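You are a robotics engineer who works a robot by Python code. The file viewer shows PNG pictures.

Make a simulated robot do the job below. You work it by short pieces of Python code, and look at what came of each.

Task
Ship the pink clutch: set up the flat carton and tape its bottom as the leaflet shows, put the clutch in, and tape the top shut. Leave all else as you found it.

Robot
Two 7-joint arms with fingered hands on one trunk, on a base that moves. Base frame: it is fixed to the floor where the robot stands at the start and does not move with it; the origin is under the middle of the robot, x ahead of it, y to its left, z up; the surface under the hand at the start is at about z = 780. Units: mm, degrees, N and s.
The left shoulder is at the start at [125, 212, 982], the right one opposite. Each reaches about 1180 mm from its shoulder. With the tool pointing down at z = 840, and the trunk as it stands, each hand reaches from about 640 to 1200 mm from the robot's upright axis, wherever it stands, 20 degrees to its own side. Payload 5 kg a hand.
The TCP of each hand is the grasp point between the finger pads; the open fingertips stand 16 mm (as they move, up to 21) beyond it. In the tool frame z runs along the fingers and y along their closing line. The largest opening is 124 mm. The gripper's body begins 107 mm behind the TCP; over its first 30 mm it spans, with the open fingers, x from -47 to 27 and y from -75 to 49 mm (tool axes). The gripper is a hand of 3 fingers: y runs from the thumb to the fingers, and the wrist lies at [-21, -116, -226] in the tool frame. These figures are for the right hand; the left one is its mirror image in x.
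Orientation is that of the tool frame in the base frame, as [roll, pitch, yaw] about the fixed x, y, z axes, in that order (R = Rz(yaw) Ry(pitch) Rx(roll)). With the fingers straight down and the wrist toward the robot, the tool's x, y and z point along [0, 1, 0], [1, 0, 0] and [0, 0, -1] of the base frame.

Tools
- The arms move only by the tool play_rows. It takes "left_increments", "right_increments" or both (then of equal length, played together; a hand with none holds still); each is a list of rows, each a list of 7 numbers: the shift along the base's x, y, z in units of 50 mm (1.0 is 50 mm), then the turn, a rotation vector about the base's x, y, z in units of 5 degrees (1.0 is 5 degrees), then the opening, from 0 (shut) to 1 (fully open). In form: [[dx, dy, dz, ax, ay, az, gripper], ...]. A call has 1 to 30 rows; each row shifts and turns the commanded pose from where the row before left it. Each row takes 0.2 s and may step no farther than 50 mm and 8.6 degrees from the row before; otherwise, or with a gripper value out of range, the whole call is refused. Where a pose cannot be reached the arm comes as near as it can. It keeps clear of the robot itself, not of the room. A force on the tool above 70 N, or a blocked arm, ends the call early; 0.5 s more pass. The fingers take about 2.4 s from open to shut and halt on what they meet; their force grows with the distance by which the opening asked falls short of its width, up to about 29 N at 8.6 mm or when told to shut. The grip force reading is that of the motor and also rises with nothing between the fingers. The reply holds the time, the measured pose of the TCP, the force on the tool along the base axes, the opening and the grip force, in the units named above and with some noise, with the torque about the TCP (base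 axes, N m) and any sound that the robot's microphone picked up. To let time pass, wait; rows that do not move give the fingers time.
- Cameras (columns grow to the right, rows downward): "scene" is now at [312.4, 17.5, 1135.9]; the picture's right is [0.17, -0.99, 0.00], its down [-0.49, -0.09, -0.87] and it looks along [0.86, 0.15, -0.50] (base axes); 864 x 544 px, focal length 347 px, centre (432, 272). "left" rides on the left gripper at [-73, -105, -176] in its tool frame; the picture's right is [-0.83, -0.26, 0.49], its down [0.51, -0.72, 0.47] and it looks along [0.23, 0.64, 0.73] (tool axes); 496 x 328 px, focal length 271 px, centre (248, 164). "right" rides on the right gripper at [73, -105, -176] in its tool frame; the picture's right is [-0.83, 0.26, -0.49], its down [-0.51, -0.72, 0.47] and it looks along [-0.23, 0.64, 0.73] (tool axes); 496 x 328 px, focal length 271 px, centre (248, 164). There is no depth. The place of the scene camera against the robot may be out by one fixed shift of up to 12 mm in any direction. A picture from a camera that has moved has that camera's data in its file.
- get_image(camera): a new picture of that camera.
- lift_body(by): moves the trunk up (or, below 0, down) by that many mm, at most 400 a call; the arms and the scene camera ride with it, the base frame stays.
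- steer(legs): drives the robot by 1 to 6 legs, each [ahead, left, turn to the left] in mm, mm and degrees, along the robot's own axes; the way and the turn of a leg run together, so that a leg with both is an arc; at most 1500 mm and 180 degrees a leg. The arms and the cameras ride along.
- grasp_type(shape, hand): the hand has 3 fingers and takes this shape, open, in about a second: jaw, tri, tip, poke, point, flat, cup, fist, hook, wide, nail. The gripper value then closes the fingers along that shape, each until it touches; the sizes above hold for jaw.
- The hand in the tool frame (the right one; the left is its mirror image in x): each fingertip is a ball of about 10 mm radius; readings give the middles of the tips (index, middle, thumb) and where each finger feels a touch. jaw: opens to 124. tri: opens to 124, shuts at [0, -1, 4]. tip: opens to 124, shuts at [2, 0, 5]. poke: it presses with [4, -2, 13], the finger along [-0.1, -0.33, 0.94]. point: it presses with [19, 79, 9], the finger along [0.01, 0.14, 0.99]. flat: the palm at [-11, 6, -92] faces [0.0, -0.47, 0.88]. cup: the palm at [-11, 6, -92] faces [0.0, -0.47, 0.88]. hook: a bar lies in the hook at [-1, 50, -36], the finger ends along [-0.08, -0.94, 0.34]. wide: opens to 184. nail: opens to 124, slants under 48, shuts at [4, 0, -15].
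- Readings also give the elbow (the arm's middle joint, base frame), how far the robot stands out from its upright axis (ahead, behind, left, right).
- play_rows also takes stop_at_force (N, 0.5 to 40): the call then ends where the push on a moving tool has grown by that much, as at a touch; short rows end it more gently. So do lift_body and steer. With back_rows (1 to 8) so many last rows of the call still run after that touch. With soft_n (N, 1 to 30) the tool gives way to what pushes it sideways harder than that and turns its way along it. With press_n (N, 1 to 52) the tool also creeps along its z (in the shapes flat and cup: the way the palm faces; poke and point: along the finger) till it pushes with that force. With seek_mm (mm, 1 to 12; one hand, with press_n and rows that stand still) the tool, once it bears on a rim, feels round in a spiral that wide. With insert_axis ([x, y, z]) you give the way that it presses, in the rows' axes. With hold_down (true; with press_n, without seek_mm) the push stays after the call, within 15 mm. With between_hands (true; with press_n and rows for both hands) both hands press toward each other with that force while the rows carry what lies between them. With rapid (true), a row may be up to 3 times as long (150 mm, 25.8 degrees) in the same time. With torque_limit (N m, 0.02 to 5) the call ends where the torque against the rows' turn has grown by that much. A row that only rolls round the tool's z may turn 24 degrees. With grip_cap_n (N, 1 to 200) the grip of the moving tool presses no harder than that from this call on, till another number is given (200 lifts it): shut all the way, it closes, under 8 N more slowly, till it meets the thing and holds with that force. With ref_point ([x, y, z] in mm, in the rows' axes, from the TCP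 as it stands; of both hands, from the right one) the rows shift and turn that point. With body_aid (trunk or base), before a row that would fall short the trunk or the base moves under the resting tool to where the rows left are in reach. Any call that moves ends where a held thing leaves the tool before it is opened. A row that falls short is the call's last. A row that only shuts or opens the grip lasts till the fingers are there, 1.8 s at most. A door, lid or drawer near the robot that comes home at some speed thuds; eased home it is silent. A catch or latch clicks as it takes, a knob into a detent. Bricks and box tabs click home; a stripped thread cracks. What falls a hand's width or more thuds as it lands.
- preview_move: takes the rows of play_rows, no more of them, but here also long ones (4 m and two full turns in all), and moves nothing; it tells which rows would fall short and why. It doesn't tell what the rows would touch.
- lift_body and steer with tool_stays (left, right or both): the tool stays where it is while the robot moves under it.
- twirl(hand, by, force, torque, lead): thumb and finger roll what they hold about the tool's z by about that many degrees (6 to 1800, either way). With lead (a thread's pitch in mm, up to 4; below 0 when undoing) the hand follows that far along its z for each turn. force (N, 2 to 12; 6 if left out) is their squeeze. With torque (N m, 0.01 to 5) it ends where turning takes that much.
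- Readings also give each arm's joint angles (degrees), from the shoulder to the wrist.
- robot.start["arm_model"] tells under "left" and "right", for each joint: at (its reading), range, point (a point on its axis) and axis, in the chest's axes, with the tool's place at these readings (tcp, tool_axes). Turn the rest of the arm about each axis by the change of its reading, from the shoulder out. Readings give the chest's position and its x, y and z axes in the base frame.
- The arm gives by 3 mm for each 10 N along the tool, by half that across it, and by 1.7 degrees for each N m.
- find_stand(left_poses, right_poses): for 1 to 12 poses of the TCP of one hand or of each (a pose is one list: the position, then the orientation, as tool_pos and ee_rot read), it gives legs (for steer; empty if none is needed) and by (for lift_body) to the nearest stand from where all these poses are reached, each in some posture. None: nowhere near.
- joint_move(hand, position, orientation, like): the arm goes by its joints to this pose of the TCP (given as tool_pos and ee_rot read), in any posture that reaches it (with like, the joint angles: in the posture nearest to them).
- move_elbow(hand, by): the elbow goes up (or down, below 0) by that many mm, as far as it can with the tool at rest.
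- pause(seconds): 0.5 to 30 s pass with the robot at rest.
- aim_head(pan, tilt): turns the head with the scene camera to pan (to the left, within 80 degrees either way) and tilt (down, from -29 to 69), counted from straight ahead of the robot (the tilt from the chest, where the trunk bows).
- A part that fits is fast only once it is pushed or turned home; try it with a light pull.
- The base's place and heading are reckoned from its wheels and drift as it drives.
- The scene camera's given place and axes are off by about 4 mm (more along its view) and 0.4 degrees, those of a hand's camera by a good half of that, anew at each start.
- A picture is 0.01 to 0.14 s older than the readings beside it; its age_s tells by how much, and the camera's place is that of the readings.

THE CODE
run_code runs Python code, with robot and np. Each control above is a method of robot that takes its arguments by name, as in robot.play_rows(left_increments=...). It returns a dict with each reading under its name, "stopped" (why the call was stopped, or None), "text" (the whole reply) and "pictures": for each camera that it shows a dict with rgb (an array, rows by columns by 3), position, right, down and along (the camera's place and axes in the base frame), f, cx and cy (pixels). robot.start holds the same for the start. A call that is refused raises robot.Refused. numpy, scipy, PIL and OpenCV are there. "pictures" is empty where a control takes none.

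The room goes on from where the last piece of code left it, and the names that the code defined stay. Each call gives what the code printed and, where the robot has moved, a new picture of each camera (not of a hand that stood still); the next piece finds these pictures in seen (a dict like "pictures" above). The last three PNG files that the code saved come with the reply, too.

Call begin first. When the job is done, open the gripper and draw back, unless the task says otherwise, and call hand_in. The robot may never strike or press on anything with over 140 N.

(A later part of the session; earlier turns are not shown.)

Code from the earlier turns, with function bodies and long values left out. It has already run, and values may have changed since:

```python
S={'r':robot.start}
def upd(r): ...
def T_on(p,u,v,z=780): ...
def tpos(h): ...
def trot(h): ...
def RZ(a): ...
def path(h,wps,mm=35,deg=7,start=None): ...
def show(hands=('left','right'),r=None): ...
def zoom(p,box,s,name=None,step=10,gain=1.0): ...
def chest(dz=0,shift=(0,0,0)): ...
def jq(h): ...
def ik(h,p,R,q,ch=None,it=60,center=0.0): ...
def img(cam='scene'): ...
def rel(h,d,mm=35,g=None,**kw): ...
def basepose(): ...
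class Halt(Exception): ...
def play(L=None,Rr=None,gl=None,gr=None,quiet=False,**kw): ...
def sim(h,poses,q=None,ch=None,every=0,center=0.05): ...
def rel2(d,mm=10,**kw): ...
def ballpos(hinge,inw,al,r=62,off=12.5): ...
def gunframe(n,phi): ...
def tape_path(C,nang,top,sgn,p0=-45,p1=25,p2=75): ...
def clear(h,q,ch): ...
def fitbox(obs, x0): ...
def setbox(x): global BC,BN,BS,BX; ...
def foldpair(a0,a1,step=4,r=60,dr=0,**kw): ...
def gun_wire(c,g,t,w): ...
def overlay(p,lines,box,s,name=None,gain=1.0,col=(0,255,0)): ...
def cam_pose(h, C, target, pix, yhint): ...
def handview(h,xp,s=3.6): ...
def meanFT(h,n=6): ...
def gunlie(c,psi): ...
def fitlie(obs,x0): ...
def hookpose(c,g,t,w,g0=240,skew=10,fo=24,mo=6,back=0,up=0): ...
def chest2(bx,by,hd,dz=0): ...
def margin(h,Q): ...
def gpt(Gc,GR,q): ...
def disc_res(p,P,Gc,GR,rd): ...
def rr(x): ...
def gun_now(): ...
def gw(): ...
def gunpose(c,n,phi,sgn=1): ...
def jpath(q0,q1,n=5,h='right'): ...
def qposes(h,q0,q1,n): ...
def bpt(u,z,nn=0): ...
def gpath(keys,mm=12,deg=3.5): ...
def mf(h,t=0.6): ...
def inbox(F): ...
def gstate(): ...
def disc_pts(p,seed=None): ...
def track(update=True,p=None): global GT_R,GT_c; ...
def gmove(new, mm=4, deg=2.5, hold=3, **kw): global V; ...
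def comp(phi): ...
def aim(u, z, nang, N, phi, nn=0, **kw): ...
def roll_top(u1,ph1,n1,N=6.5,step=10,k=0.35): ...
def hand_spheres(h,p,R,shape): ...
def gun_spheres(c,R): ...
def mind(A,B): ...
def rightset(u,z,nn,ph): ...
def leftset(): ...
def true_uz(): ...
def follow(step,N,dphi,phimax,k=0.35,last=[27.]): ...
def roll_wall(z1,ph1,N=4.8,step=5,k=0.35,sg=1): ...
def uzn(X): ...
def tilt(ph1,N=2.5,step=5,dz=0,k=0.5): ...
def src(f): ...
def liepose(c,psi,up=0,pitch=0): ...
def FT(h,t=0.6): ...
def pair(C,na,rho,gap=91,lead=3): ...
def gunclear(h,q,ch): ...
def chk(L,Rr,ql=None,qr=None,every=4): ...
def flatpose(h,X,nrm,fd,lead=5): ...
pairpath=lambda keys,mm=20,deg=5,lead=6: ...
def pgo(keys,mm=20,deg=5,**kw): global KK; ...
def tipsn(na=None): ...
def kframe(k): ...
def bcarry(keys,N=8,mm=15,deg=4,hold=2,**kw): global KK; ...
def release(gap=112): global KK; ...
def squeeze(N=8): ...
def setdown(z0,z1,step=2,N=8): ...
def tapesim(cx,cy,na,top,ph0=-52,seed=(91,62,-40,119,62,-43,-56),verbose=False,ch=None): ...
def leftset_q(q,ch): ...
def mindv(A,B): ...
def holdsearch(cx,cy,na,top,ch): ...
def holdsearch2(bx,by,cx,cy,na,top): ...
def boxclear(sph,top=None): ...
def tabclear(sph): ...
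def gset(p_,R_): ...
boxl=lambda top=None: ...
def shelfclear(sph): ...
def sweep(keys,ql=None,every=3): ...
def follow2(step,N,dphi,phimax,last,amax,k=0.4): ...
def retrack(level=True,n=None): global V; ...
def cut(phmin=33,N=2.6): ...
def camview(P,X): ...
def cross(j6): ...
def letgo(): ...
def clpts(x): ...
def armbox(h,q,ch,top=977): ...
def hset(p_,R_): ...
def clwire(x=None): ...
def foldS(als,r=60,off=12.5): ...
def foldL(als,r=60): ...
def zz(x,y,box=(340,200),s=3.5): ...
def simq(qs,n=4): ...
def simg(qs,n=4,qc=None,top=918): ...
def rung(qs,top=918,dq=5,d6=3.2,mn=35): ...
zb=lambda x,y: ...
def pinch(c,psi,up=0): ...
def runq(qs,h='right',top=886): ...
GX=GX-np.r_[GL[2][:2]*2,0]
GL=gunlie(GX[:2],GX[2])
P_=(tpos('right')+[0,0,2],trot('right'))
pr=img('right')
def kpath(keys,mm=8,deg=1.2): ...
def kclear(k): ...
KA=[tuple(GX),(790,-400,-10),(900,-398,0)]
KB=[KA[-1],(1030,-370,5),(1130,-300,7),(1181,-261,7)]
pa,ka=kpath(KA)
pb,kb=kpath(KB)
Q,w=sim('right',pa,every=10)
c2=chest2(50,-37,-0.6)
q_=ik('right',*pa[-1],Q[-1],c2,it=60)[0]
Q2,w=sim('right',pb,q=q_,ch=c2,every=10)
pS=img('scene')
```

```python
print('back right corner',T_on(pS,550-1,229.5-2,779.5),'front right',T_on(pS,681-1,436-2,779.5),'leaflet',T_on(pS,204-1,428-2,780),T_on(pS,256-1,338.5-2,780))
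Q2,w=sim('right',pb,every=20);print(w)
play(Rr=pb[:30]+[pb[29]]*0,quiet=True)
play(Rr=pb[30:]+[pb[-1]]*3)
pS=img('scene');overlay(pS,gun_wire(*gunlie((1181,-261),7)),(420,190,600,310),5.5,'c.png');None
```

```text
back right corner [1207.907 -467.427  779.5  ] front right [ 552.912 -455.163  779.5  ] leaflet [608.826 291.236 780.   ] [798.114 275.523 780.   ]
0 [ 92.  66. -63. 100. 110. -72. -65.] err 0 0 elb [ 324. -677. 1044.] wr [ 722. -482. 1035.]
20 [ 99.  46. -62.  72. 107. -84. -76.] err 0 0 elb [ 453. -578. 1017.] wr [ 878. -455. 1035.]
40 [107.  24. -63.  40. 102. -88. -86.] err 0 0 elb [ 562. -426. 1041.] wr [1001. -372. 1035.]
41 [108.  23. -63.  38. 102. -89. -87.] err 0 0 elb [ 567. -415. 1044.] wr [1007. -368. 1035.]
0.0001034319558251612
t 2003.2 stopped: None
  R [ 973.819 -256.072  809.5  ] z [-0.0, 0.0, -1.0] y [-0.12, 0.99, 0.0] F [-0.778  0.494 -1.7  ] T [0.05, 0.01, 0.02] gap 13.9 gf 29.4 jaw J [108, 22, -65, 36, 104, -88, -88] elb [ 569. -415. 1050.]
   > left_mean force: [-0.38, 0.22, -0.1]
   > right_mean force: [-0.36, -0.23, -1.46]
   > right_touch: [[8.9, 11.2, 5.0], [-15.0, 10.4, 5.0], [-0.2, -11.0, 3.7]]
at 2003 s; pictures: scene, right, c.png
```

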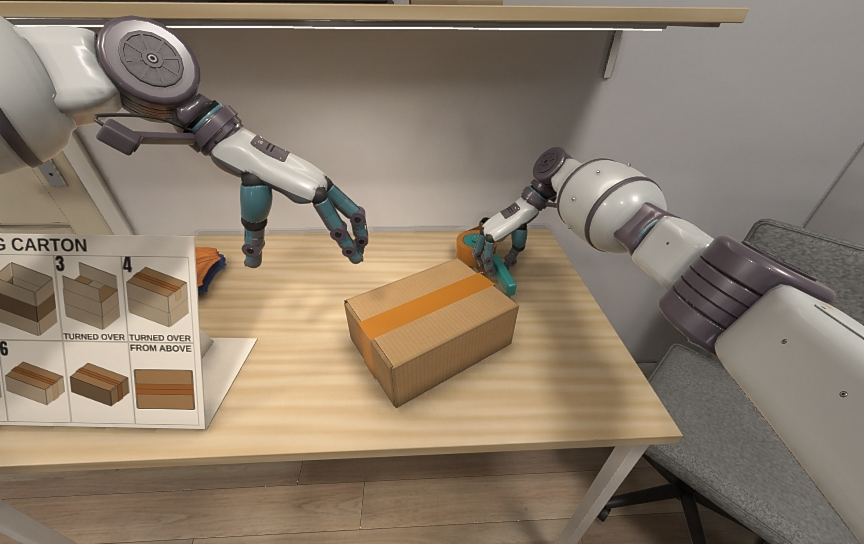

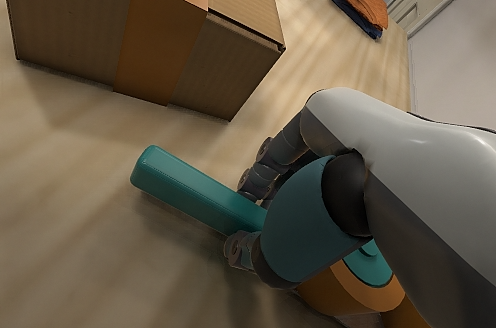

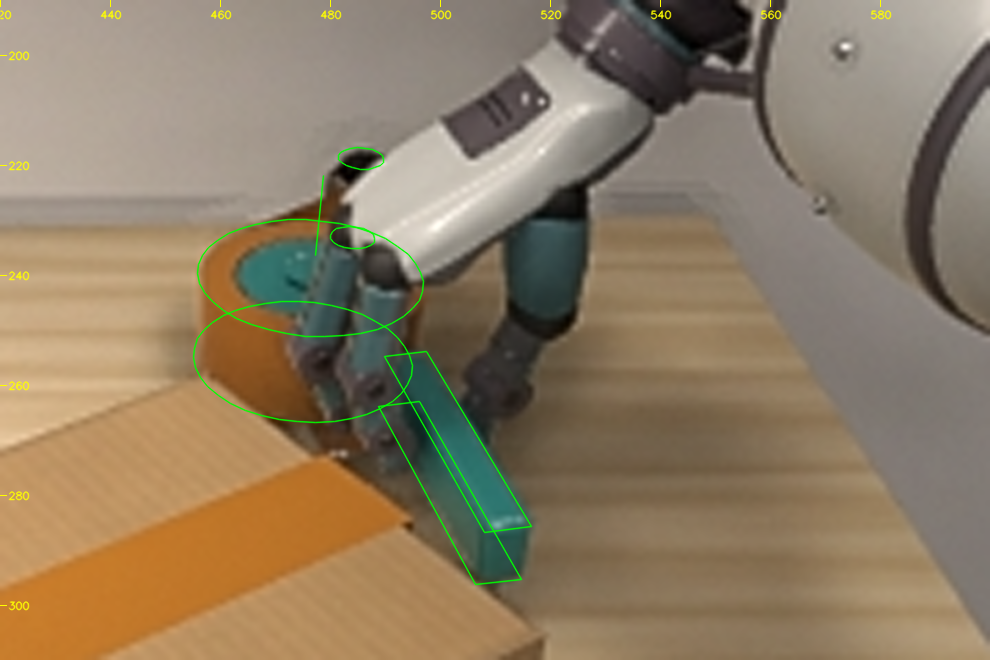

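```python
P_=(tpos('right'),trot('right'))
for g_ in (0.1,0.2,0.6):
    try: play(Rr=[P_]*5,gr=g_,quiet=True)
    except Halt as e: print(e)
print(FT('right'),S['r'].get('right_touch'),S['r']['right_finger_gap'])
rel('right',[0,0,70],mm=8,quiet=True)
pr=img('right');zoom(pr,(40,0,340,200),3.3,'a.png',0,gain=1.3)
rel('right',[-40,-10,50],mm=12,g=1.0)
```

```text
(array([ 0.065,  0.198, -0.01 ]), array([-0.026, -0.018, -0.03 ])) None 75.3
t 2011.4 stopped: None
  R [ 932.698 -264.88   928.8  ] z [0.0, 0.0, -1.0] y [-0.12, 0.99, -0.0] F [-0.111 -0.661  0.   ] T [0.0, 0.0, 0.0] gap 122.8 gf 0.2 jaw J [113, 32, -65, 55, 108, -92, -75] elb [ 546. -481. 1087.]
at 2011 s; pictures: scene, right, a.png
```

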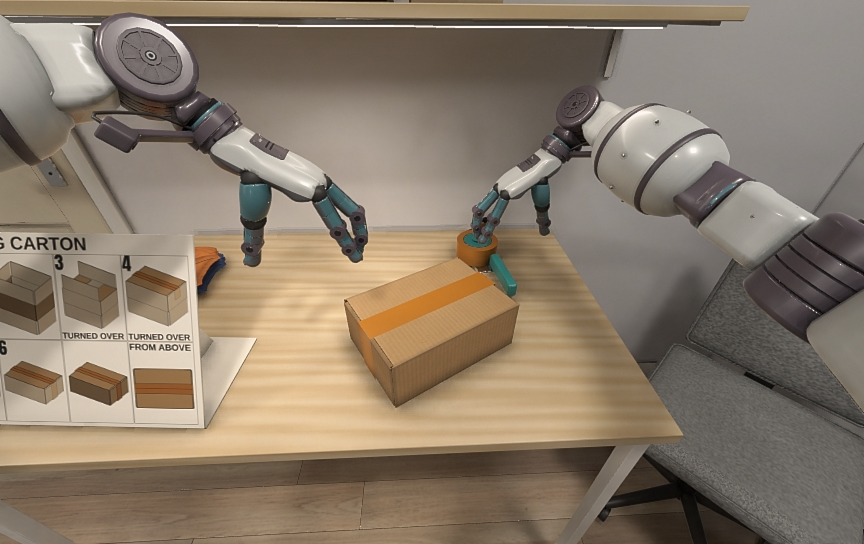

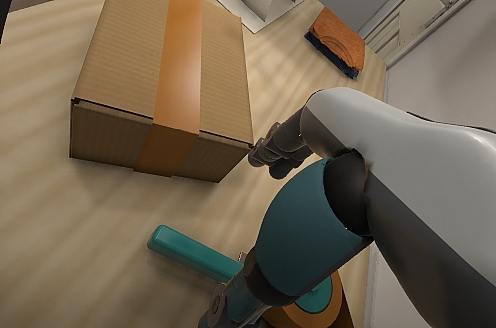

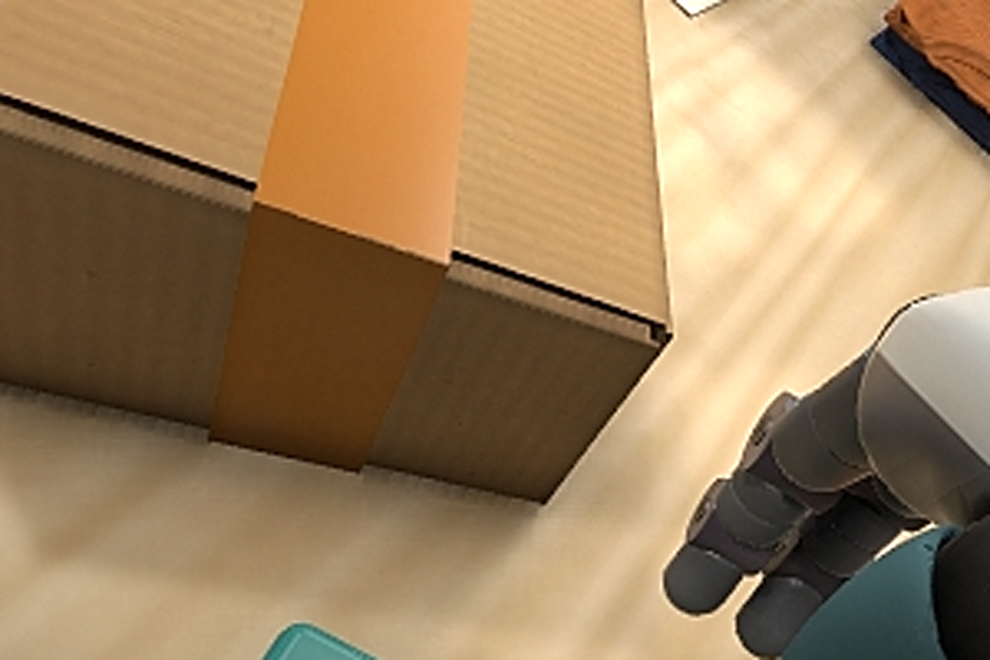

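```python
ps=path('right',[(np.array([760,-345,970.]),None),(np.array([700,-350,1010.]),RZ(-20)*trot('right'))],18,4)
Q,w=sim('right',ps);print(w,min(clear('right',q,chest())[0] for q in Q))
play(Rr=ps,quiet=True)
r=upd(robot.steer(legs=[[-170,0,0]]));print(basepose())
r=upd(robot.pause(seconds=3));show()
pS=img('scene');zoom(pS,(320,180,600,380),3.5,'a.png',0)
overlay(pS,gun_wire(*gunlie((1181,-261),7)),(430,180,550,280),8,'b.png');None
```

```text
2.443814123102027e-05 52.57560825038223
(array([-134.39 ,  -40.983]), -0.9)
t 2020.3 stopped: None
  L [ 544.184  106.351 1030.2  ] z [-0.0, 0.0, -1.0] y [0.08, -1.0, -0.0] F [ 0.441 -0.074 -0.5  ] T [-0.04, 0.01, 0.01] gap 123.1 gf 0.1 jaw J [145, 55, -105, 107, 126, -60, -41] elb [ 251.  541. 1250.]
  R [ 526.918 -350.562 1008.9  ] z [-0.01, -0.0, -1.0] y [0.23, 0.97, -0.0] F [ 0.794  0.138 -0.1  ] T [0.01, -0.01, -0.04] gap 122.8 gf 0.1 jaw J [108, 67, -60, 105, 113, -79, -40] elb [ 154. -685. 1108.]
   > left_mean force: [-0.15, 0.09, 0.03]
   > right_mean force: [0.01, -0.03, 0.12]
at 2020 s; pictures: scene, right, left, a.png, b.png
```

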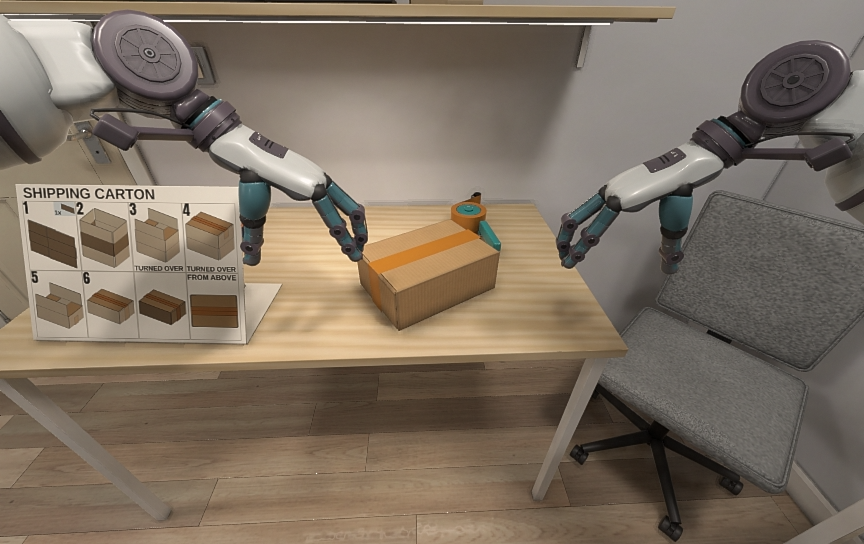

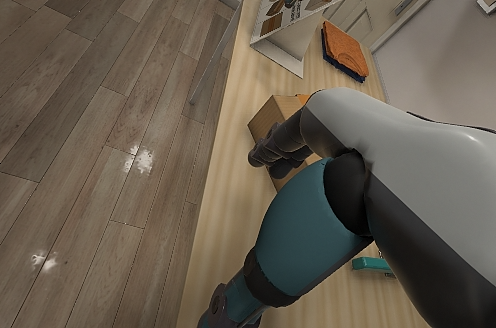

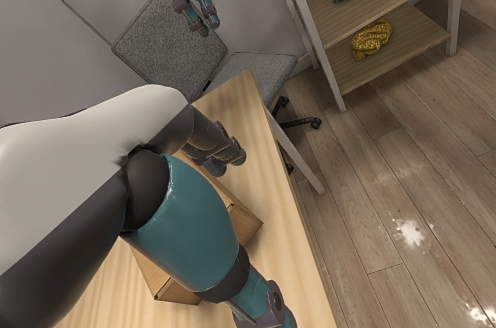

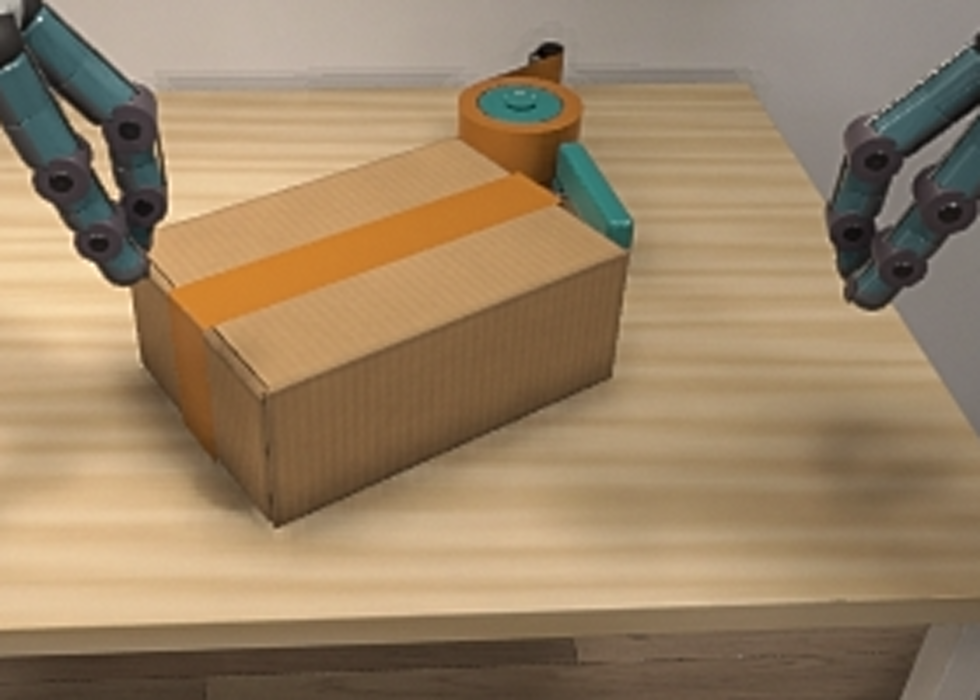

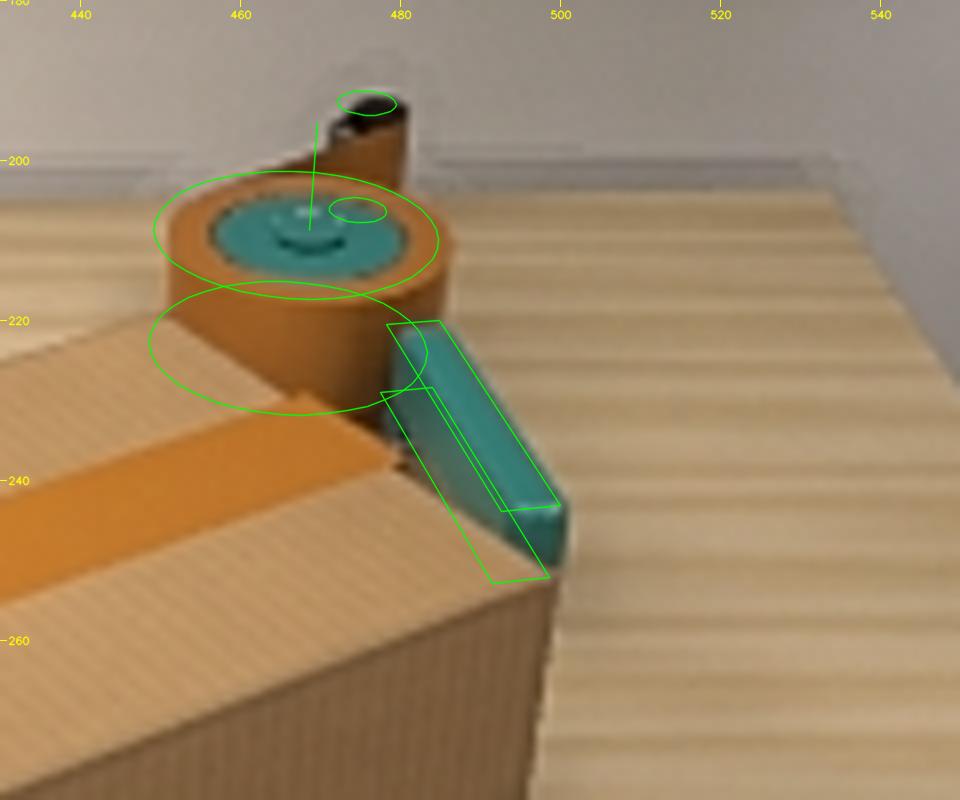

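Request:
hand_in()

```text
Handed in.
```

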